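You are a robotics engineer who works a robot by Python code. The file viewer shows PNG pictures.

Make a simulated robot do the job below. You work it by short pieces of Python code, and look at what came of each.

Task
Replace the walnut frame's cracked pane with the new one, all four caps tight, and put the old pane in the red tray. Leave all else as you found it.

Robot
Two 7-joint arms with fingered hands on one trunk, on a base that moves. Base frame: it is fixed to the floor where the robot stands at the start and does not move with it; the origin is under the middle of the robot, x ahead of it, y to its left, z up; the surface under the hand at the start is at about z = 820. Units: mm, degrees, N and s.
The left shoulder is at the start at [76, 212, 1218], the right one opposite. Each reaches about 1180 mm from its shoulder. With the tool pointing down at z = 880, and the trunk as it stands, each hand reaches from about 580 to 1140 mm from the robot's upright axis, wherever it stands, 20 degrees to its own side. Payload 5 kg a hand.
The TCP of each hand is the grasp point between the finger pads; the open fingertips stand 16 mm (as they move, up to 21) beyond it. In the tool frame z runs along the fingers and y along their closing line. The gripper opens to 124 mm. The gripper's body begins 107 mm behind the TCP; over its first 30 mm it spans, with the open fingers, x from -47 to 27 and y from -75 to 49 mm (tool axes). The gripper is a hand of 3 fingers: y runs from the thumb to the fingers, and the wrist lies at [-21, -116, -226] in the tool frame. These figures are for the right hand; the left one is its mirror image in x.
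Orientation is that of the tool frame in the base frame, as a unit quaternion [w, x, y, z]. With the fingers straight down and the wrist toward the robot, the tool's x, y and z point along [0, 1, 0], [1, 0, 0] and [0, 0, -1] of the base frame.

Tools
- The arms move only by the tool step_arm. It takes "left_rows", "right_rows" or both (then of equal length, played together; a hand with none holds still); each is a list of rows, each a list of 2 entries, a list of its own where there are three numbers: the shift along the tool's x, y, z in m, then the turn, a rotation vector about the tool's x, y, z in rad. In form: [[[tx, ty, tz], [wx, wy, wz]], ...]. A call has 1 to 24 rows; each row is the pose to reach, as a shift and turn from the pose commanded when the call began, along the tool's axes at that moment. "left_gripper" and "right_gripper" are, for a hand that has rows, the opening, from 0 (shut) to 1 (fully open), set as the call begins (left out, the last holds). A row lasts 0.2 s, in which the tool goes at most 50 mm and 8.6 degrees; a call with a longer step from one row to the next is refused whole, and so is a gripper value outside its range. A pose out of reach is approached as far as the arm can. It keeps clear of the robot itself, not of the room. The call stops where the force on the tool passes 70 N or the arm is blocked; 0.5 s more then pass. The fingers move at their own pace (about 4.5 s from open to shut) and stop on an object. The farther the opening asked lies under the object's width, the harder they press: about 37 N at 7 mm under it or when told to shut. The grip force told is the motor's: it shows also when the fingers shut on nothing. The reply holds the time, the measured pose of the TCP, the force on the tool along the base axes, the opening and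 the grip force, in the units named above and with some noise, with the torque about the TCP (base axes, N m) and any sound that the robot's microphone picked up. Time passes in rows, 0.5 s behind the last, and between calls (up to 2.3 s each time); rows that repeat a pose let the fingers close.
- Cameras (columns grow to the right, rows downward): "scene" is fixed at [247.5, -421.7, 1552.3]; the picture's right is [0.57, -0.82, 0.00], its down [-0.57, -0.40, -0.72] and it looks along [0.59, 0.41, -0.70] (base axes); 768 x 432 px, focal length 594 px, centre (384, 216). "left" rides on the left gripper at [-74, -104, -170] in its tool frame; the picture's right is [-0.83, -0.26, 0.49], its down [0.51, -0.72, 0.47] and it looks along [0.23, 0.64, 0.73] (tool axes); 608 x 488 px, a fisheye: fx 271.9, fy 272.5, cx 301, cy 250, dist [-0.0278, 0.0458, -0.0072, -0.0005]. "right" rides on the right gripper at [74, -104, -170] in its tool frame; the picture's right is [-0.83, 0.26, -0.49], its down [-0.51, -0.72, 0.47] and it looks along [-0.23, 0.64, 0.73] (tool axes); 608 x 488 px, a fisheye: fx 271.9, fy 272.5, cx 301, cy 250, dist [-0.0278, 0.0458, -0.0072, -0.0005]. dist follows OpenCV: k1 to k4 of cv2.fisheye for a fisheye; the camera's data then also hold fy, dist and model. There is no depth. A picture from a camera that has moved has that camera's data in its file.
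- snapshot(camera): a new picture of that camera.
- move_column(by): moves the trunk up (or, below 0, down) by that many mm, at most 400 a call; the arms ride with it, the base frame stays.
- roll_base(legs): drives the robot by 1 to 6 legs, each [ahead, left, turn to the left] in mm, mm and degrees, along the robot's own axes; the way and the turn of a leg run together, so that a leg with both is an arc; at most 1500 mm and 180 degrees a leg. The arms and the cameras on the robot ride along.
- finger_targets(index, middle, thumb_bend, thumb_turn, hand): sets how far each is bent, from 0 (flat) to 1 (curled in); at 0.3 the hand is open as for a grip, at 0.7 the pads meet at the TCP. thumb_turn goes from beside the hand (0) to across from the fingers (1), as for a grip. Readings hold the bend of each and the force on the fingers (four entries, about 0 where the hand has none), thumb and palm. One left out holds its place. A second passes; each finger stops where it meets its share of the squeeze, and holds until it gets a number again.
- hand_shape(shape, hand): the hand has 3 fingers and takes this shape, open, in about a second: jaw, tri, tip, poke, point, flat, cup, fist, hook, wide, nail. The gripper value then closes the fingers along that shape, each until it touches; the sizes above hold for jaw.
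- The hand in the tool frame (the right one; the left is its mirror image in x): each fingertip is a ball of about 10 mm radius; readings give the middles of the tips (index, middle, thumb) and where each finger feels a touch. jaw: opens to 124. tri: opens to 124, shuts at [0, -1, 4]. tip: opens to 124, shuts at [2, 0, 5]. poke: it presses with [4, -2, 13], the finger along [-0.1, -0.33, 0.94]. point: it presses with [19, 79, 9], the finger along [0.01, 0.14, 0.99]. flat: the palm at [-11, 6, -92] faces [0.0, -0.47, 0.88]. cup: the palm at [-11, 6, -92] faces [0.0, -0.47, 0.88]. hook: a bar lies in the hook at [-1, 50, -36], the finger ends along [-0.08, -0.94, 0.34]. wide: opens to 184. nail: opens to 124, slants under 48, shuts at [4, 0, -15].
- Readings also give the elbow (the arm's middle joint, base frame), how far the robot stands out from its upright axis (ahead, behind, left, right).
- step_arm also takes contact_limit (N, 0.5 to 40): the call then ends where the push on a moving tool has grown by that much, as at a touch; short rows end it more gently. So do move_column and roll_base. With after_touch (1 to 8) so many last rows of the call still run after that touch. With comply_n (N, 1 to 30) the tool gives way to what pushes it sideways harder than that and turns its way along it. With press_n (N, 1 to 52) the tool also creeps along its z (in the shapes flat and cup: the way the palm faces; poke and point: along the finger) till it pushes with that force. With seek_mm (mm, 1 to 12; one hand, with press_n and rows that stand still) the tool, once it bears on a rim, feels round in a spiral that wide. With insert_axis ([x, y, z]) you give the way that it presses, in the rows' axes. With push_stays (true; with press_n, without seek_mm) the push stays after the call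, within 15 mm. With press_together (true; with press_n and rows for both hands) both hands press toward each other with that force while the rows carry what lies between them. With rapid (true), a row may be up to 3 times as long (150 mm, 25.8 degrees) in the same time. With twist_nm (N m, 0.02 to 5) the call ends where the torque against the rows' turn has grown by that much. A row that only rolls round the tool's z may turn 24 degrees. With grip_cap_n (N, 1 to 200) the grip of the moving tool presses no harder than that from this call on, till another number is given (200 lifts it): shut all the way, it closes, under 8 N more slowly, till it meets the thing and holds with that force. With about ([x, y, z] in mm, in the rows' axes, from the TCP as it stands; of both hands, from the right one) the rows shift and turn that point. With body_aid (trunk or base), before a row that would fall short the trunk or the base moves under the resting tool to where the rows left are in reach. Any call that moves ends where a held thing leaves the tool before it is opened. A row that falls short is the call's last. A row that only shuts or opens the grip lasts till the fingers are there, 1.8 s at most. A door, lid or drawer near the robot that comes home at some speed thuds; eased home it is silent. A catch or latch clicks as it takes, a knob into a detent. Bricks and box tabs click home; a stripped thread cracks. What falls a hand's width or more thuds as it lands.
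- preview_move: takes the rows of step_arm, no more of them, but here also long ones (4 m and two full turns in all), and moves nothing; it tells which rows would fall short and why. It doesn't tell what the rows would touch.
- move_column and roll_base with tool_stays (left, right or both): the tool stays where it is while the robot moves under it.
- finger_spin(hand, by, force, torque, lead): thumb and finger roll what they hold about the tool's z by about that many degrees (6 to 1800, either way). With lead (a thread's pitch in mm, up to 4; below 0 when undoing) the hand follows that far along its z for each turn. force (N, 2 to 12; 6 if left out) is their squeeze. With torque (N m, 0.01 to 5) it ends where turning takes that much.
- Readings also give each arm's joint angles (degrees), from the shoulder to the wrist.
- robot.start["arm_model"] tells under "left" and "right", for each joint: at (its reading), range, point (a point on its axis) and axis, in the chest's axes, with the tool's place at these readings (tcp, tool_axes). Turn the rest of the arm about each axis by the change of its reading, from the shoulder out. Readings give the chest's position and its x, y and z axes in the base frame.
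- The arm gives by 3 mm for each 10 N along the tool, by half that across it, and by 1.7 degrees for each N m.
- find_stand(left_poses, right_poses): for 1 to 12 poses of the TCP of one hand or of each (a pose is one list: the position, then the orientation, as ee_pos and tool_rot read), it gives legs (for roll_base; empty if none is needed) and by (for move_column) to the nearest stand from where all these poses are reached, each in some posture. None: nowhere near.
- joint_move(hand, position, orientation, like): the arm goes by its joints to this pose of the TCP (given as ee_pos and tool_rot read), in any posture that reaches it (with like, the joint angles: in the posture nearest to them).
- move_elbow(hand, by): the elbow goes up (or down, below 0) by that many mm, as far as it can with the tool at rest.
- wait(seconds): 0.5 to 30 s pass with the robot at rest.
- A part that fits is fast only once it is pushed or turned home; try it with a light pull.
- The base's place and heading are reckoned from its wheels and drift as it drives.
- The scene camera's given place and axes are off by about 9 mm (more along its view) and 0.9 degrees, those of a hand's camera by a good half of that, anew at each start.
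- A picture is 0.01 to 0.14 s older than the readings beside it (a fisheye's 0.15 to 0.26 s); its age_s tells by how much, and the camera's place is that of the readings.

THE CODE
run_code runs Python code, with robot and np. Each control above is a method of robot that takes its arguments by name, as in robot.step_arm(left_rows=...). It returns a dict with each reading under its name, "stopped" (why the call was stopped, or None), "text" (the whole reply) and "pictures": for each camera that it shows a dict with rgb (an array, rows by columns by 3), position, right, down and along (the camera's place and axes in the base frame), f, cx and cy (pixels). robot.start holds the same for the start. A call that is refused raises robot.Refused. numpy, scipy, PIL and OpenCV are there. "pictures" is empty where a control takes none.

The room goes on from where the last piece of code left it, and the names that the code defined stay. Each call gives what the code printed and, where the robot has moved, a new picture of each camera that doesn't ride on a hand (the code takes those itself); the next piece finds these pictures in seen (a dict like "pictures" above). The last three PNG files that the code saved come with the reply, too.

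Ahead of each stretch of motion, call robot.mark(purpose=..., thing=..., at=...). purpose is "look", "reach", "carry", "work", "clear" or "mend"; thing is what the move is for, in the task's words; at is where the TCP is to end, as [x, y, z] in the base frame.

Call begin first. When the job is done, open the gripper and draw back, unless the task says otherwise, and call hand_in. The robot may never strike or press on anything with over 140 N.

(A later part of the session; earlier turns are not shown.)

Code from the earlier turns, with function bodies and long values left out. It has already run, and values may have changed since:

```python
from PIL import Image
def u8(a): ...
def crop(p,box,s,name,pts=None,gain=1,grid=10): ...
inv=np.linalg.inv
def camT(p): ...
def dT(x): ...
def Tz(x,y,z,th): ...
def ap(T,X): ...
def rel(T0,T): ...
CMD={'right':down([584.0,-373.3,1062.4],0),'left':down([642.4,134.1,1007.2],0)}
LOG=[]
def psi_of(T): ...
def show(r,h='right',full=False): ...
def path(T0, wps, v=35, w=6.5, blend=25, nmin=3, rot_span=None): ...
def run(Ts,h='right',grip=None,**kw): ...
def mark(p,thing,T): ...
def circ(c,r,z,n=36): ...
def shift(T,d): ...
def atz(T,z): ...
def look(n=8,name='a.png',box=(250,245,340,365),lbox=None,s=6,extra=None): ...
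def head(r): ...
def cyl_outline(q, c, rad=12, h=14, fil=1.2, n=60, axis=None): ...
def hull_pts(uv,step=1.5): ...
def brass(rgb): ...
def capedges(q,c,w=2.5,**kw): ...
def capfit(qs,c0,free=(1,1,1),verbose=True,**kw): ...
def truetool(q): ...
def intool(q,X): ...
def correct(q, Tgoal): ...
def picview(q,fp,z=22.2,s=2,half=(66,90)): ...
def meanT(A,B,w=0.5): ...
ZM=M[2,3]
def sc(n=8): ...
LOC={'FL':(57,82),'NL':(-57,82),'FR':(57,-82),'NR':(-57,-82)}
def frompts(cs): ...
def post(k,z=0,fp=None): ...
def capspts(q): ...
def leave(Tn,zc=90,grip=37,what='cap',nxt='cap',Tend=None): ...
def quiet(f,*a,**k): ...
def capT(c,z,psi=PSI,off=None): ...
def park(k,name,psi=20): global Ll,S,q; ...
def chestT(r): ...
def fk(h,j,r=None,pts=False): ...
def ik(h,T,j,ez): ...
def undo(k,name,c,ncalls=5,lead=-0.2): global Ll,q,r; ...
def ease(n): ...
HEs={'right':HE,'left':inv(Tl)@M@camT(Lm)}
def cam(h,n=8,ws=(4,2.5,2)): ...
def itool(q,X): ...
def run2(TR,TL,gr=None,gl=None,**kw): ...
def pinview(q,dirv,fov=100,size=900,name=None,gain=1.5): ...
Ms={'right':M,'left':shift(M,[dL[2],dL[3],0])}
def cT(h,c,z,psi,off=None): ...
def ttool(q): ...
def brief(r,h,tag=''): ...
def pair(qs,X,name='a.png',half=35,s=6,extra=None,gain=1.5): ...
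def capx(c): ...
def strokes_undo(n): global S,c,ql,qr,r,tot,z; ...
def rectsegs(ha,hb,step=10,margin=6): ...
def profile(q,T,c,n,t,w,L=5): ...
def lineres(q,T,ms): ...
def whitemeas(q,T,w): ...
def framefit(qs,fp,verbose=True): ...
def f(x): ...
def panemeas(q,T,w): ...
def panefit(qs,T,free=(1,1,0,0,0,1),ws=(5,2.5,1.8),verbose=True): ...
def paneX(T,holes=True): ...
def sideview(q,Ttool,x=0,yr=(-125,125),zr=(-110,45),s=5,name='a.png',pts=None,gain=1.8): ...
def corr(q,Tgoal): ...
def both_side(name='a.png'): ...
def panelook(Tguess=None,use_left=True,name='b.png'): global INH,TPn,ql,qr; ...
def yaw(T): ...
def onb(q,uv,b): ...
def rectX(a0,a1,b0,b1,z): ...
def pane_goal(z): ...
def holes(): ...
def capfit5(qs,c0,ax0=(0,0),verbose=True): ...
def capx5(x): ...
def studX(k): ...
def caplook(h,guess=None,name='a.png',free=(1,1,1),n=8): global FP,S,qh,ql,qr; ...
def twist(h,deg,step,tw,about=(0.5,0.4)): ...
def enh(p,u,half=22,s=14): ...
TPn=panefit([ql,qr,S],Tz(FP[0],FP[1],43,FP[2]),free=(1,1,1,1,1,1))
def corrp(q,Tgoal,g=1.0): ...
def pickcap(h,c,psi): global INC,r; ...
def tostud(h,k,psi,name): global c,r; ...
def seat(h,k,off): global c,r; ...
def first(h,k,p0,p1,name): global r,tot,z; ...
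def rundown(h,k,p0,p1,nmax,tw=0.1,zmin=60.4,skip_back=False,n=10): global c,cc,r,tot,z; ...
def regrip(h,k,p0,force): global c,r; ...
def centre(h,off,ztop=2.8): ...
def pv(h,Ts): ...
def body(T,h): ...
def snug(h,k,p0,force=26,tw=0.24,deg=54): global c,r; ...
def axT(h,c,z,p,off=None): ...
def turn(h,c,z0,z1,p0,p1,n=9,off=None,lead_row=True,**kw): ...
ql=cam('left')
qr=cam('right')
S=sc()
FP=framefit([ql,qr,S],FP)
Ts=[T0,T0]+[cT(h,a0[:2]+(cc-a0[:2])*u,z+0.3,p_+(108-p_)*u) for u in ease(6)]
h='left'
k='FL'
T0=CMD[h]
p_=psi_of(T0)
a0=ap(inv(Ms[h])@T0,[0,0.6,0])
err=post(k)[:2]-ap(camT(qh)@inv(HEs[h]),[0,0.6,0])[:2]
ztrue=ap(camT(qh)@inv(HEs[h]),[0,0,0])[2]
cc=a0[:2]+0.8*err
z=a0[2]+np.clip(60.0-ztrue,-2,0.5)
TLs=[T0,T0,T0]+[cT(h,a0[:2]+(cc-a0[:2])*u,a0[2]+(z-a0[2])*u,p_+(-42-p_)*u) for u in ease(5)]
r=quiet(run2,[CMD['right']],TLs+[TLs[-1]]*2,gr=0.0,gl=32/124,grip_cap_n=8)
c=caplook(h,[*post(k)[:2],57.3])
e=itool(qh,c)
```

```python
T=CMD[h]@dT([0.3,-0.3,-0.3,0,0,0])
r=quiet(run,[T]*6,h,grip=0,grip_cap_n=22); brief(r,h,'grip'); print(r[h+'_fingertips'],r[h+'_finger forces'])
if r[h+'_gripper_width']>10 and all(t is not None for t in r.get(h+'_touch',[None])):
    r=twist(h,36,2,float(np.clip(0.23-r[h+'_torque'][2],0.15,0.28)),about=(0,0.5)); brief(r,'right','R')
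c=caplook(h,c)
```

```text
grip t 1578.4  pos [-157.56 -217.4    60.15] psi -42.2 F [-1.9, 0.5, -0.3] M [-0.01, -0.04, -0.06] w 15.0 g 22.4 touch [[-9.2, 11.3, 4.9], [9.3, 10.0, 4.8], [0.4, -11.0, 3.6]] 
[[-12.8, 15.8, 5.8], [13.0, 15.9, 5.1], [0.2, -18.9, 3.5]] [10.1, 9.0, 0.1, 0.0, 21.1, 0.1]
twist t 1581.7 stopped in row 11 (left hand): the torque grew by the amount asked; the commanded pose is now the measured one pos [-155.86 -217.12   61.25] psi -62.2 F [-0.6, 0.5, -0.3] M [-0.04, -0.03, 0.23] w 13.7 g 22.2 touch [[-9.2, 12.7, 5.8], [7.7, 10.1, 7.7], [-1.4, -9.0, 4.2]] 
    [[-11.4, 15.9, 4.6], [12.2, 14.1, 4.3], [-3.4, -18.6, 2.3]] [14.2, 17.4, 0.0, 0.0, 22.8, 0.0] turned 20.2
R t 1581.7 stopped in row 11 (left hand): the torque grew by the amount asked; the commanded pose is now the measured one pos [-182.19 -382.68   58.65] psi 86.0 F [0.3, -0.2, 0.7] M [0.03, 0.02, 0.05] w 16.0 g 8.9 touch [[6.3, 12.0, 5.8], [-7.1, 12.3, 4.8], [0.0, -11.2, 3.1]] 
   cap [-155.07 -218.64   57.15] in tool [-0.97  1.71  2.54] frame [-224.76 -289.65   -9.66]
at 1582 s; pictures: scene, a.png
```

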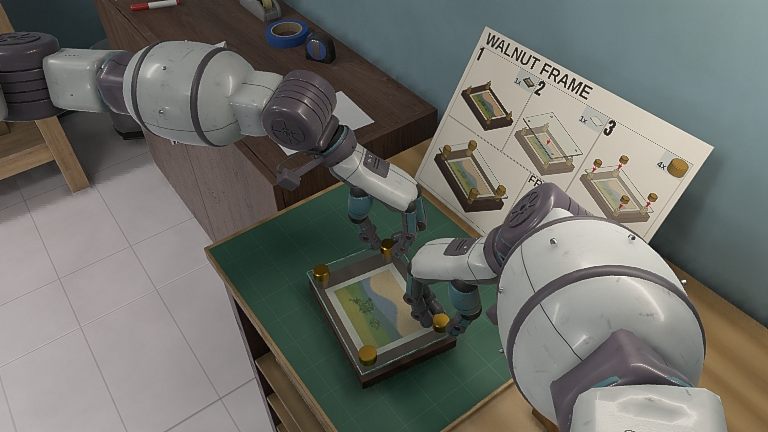

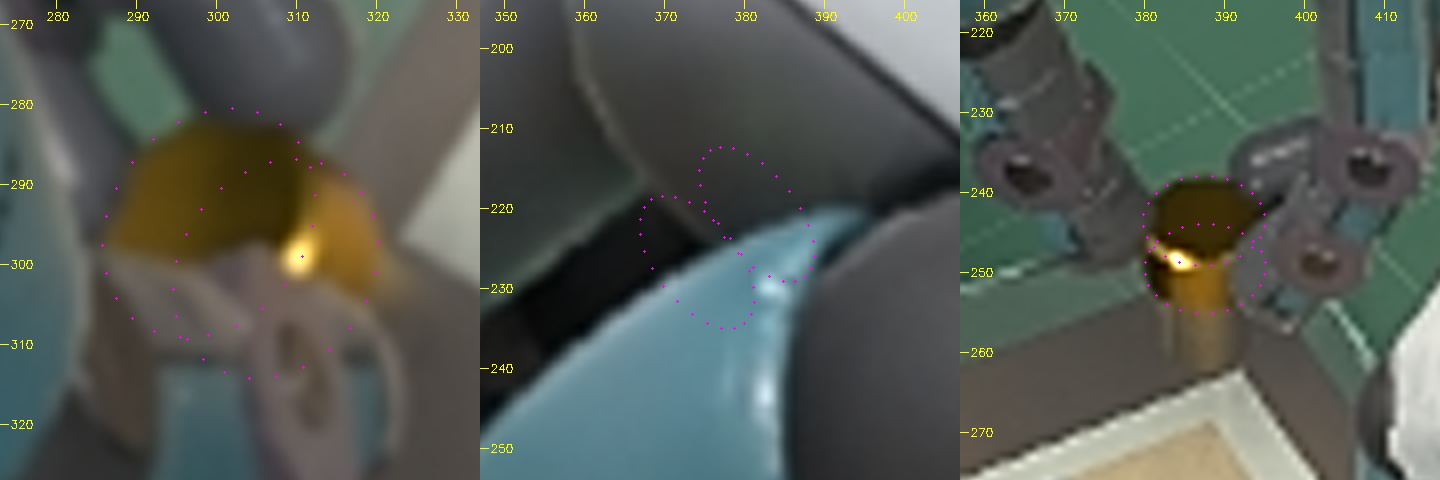

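```python
TLe=cT('left',[-260,-110],180,-50); TRe=cT('right',[-200,-520],160,55)
TLs=path(shift(CMD['left'],[0,0,1.5]),[atz(CMD['left'],ZM+115),TLe],v=24,w=5,blend=25,rot_span=(30,0))
TRs=path(shift(CMD['right'],[0,0,1.5]),[atz(CMD['right'],ZM+115),TRe],v=24,w=5,blend=25,rot_span=(30,0))
x=robot.preview_move(left_rows=[rel(CMD['left'],T) for T in TLs]); y=robot.preview_move(right_rows=[rel(CMD['right'],T) for T in TRs]); print(x['text'][:60],y['text'][:60])
mark('clear','walnut frame',TLe)
r=quiet(run2,[shift(CMD['right'],[0,0,d_]) for d_ in (0,0.3,0.7,1.1,1.5)],[shift(CMD['left'],[0,0,d_]) for d_ in (0,0.3,0.7,1.1,1.5)],gr=42/124,gl=42/124)
brief(r,'left','L'); brief(r,'right','R')
if 'every row' in x['text'] and 'every row' in y['text']:
    r=quiet(run2,TRs+[TRs[-1]]*2,TLs+[TLs[-1]]*2,gr=0.8,gl=0.8); brief(r,'left','L'); brief(r,'right','R'); print(r['right_elbow'],r['left_elbow'])
ql=cam('left'); qr=cam('right'); S=sc()
FP=framefit([ql,qr,S],FP)
ims=[]
for k in LOC:
    c=capfit([ql,qr,S],[*post(k)[:2],57.3]); print(k,(c-post(k)).round(2))
Image.fromarray(np.hstack([u8(ql['rgb']),u8(qr['rgb'])])).resize((1824,732),Image.BICUBIC).save('h.png')
```

```text
every row is in reach
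left fingertips at the last pose, as n every row is in reach
right fingertips at the last pose, as 
L t 1584.4  pos [-157.37 -217.65   63.05] psi -62.6 F [0.6, -0.7, 0.8] M [0.01, -0.03, 0.0] w 44.4 g 0.1 touch None 
R t 1584.4  pos [-180.35 -382.78   61.85] psi 86.0 F [0.0, 0.1, 0.5] M [0.01, 0.01, 0.0] w 39.7 g 0.0 touch None 
L t 1587.5  pos [-261.81 -107.89  179.55] psi -50.1 F [-0.6, 0.6, 0.0] M [-0.03, 0.01, -0.01] w 97.5 g 0.1 touch None 
R t 1587.5  pos [-200.76 -518.22  161.65] psi 54.8 F [-0.5, -0.2, -0.5] M [0.04, 0.0, 0.02] w 101.1 g 0.0 touch None 
[142.4, -539.8, 1205.1] [542.0, 604.1, 1153.1]
frame [-224.81 -289.45   -9.64] [45, 40, 42] 0.06
cap [-155.16 -218.28   57.61] [39, 31, 35] 0.22
FL [-0.27 -0.12 57.61]
cap [-267.41 -199.     57.07] [46, 31, 35] 0.28
NL [-0.13  0.07 57.07]
cap [-182.34 -379.7    57.48] [35, 41, 41] 0.19
FR [-0.    0.14 57.48]
cap [-294.85 -360.52   57.08] [40, 42, 40] 0.16
NR [-0.12  0.24 57.08]
at 1588 s; pictures: scene, h.png
```

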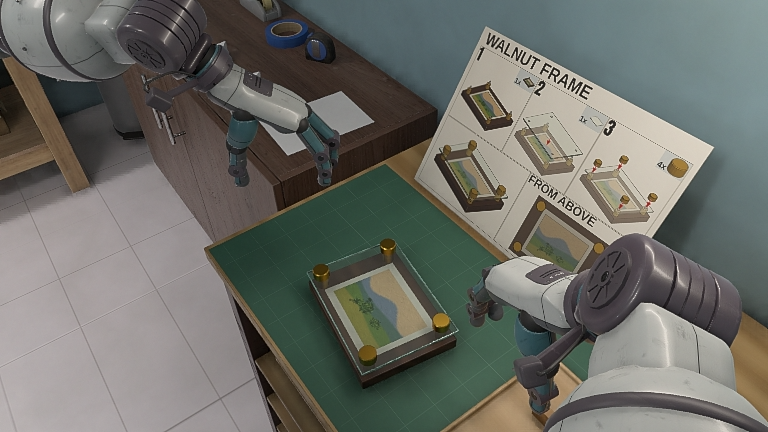

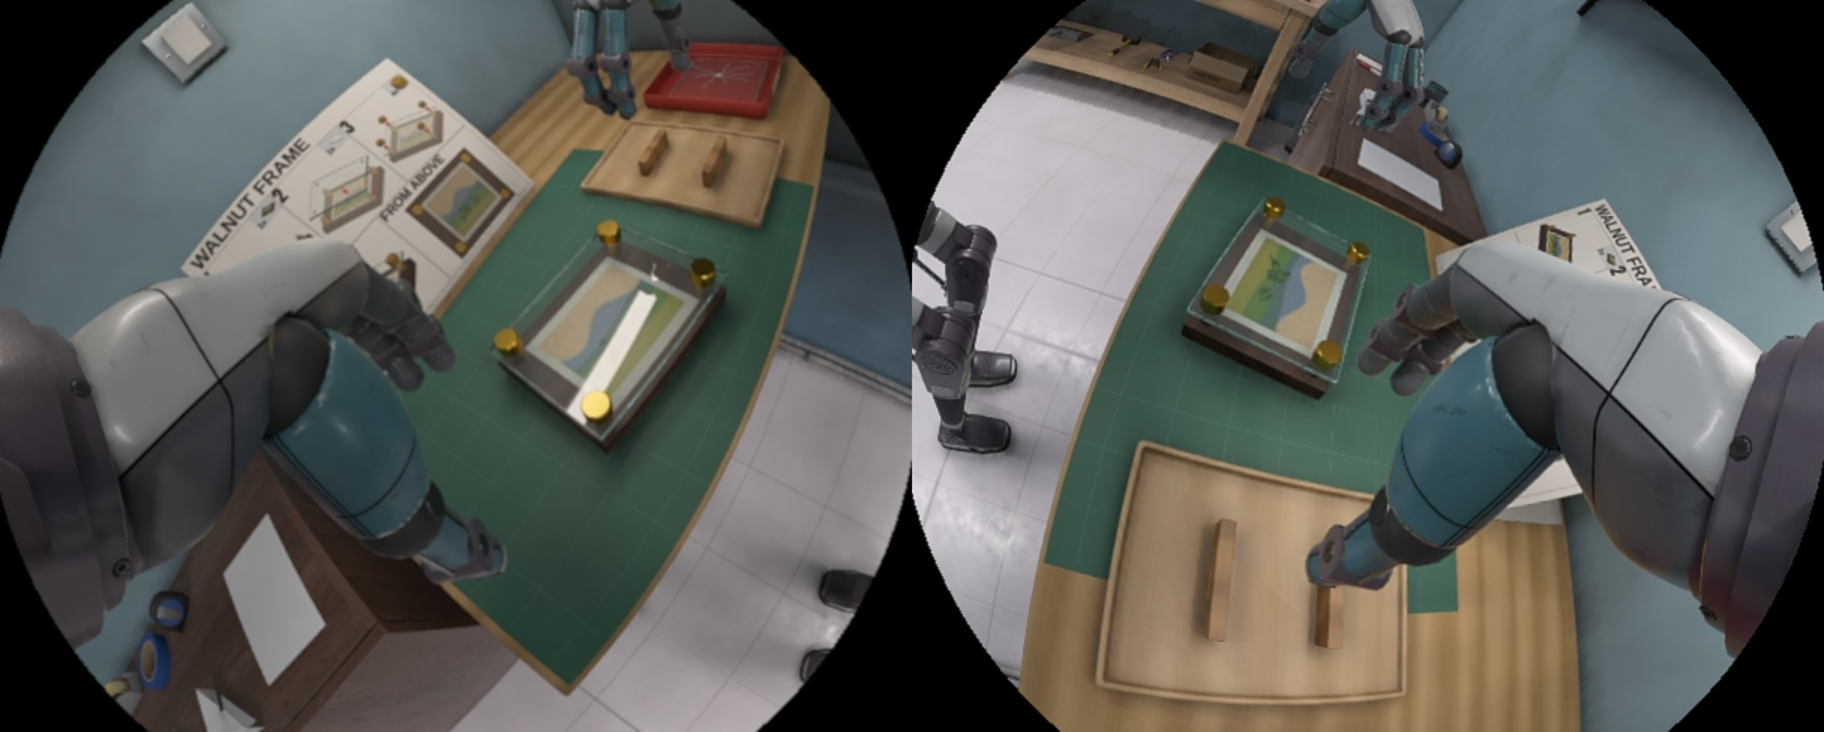

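```python
Tp=panefit([ql,qr,S],Tz(FP[0],FP[1],TPn[2,3],FP[2]),free=(1,1,1,1,1,1))
snd=set()
for r_ in LOG:
    for k_,v in r_.items():
        if 'sound' in k_ or 'heard' in k_: snd.add((r_['t'],k_,str(v)))
print('sounds',sorted(snd))
print('max force',max(max(np.linalg.norm(r_[h_+'_contact_force']) for h_ in ('left','right')) for r_ in LOG))
Image.fromarray(np.hstack([u8(robot.start['pictures']['scene']['rgb']),u8(S['rgb'])])).save('s.png')
a_=crop(S,(295,230,475,395),4.4,None,gain=1.3,grid=50); b_=crop(ql,(415,10,535,120),6.6,None,gain=1.3,grid=50)
n_=min(a_.shape[0],b_.shape[0]); Image.fromarray(np.hstack([a_[:n_],b_[:n_]])).save('a.png')
```

```text
pane [-224.83 -290.71   43.65] [-0.26  0.6  -9.52] [36, 45, 49] 0.12
sounds []
max force 12.338962679253067
at 1588 s; pictures: s.png, a.png
```

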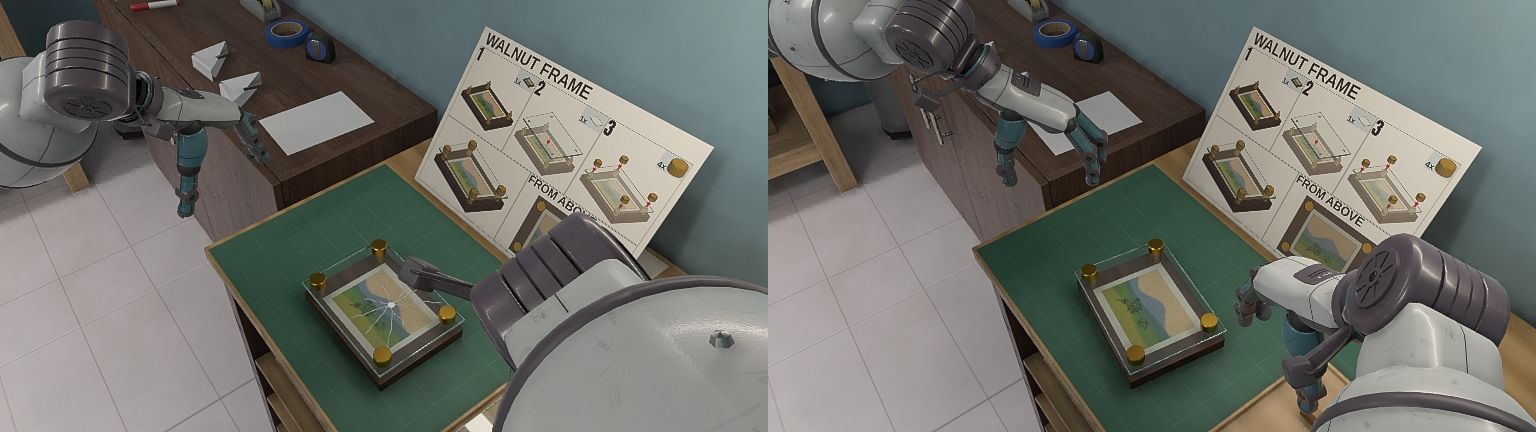

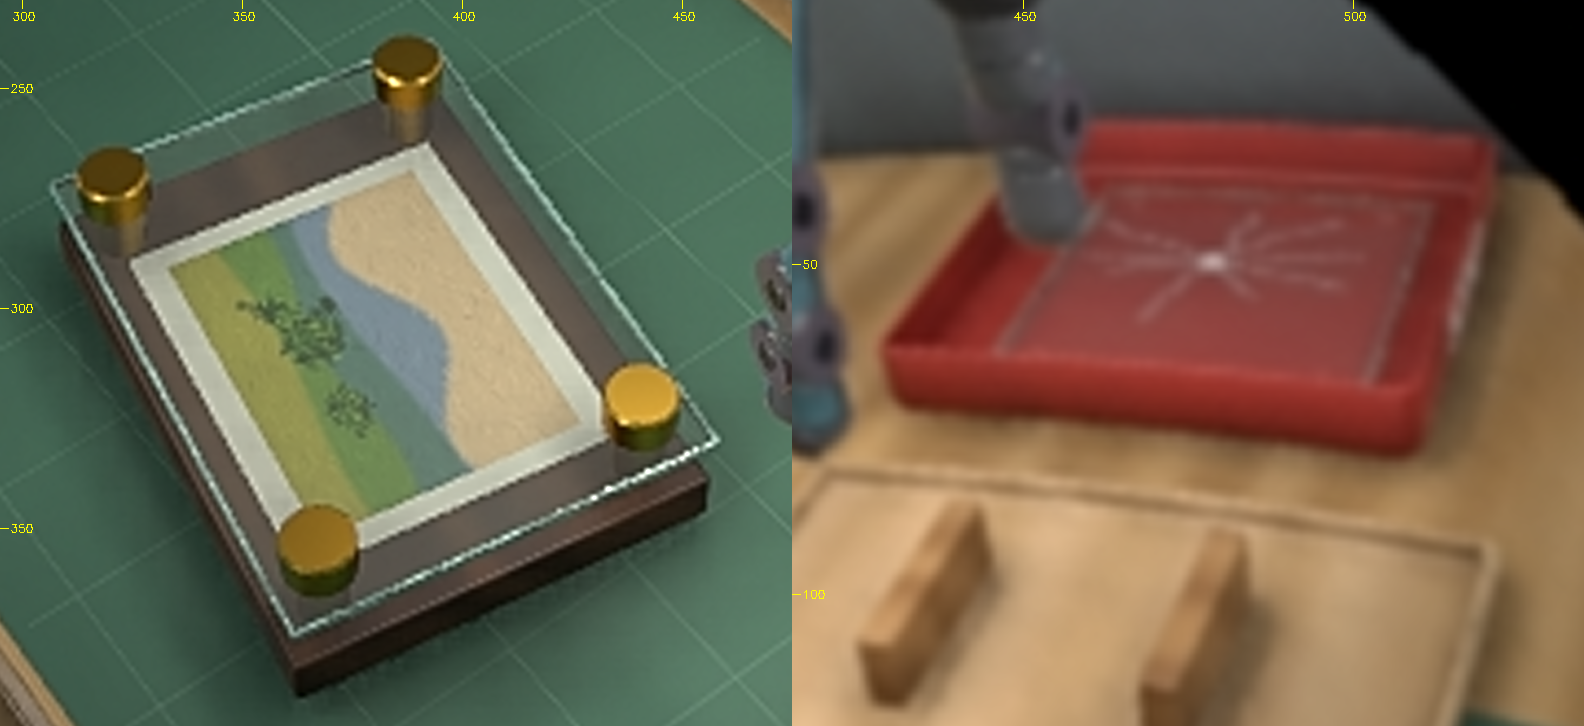

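Request:
hand_in()

```text
Handed in.
```

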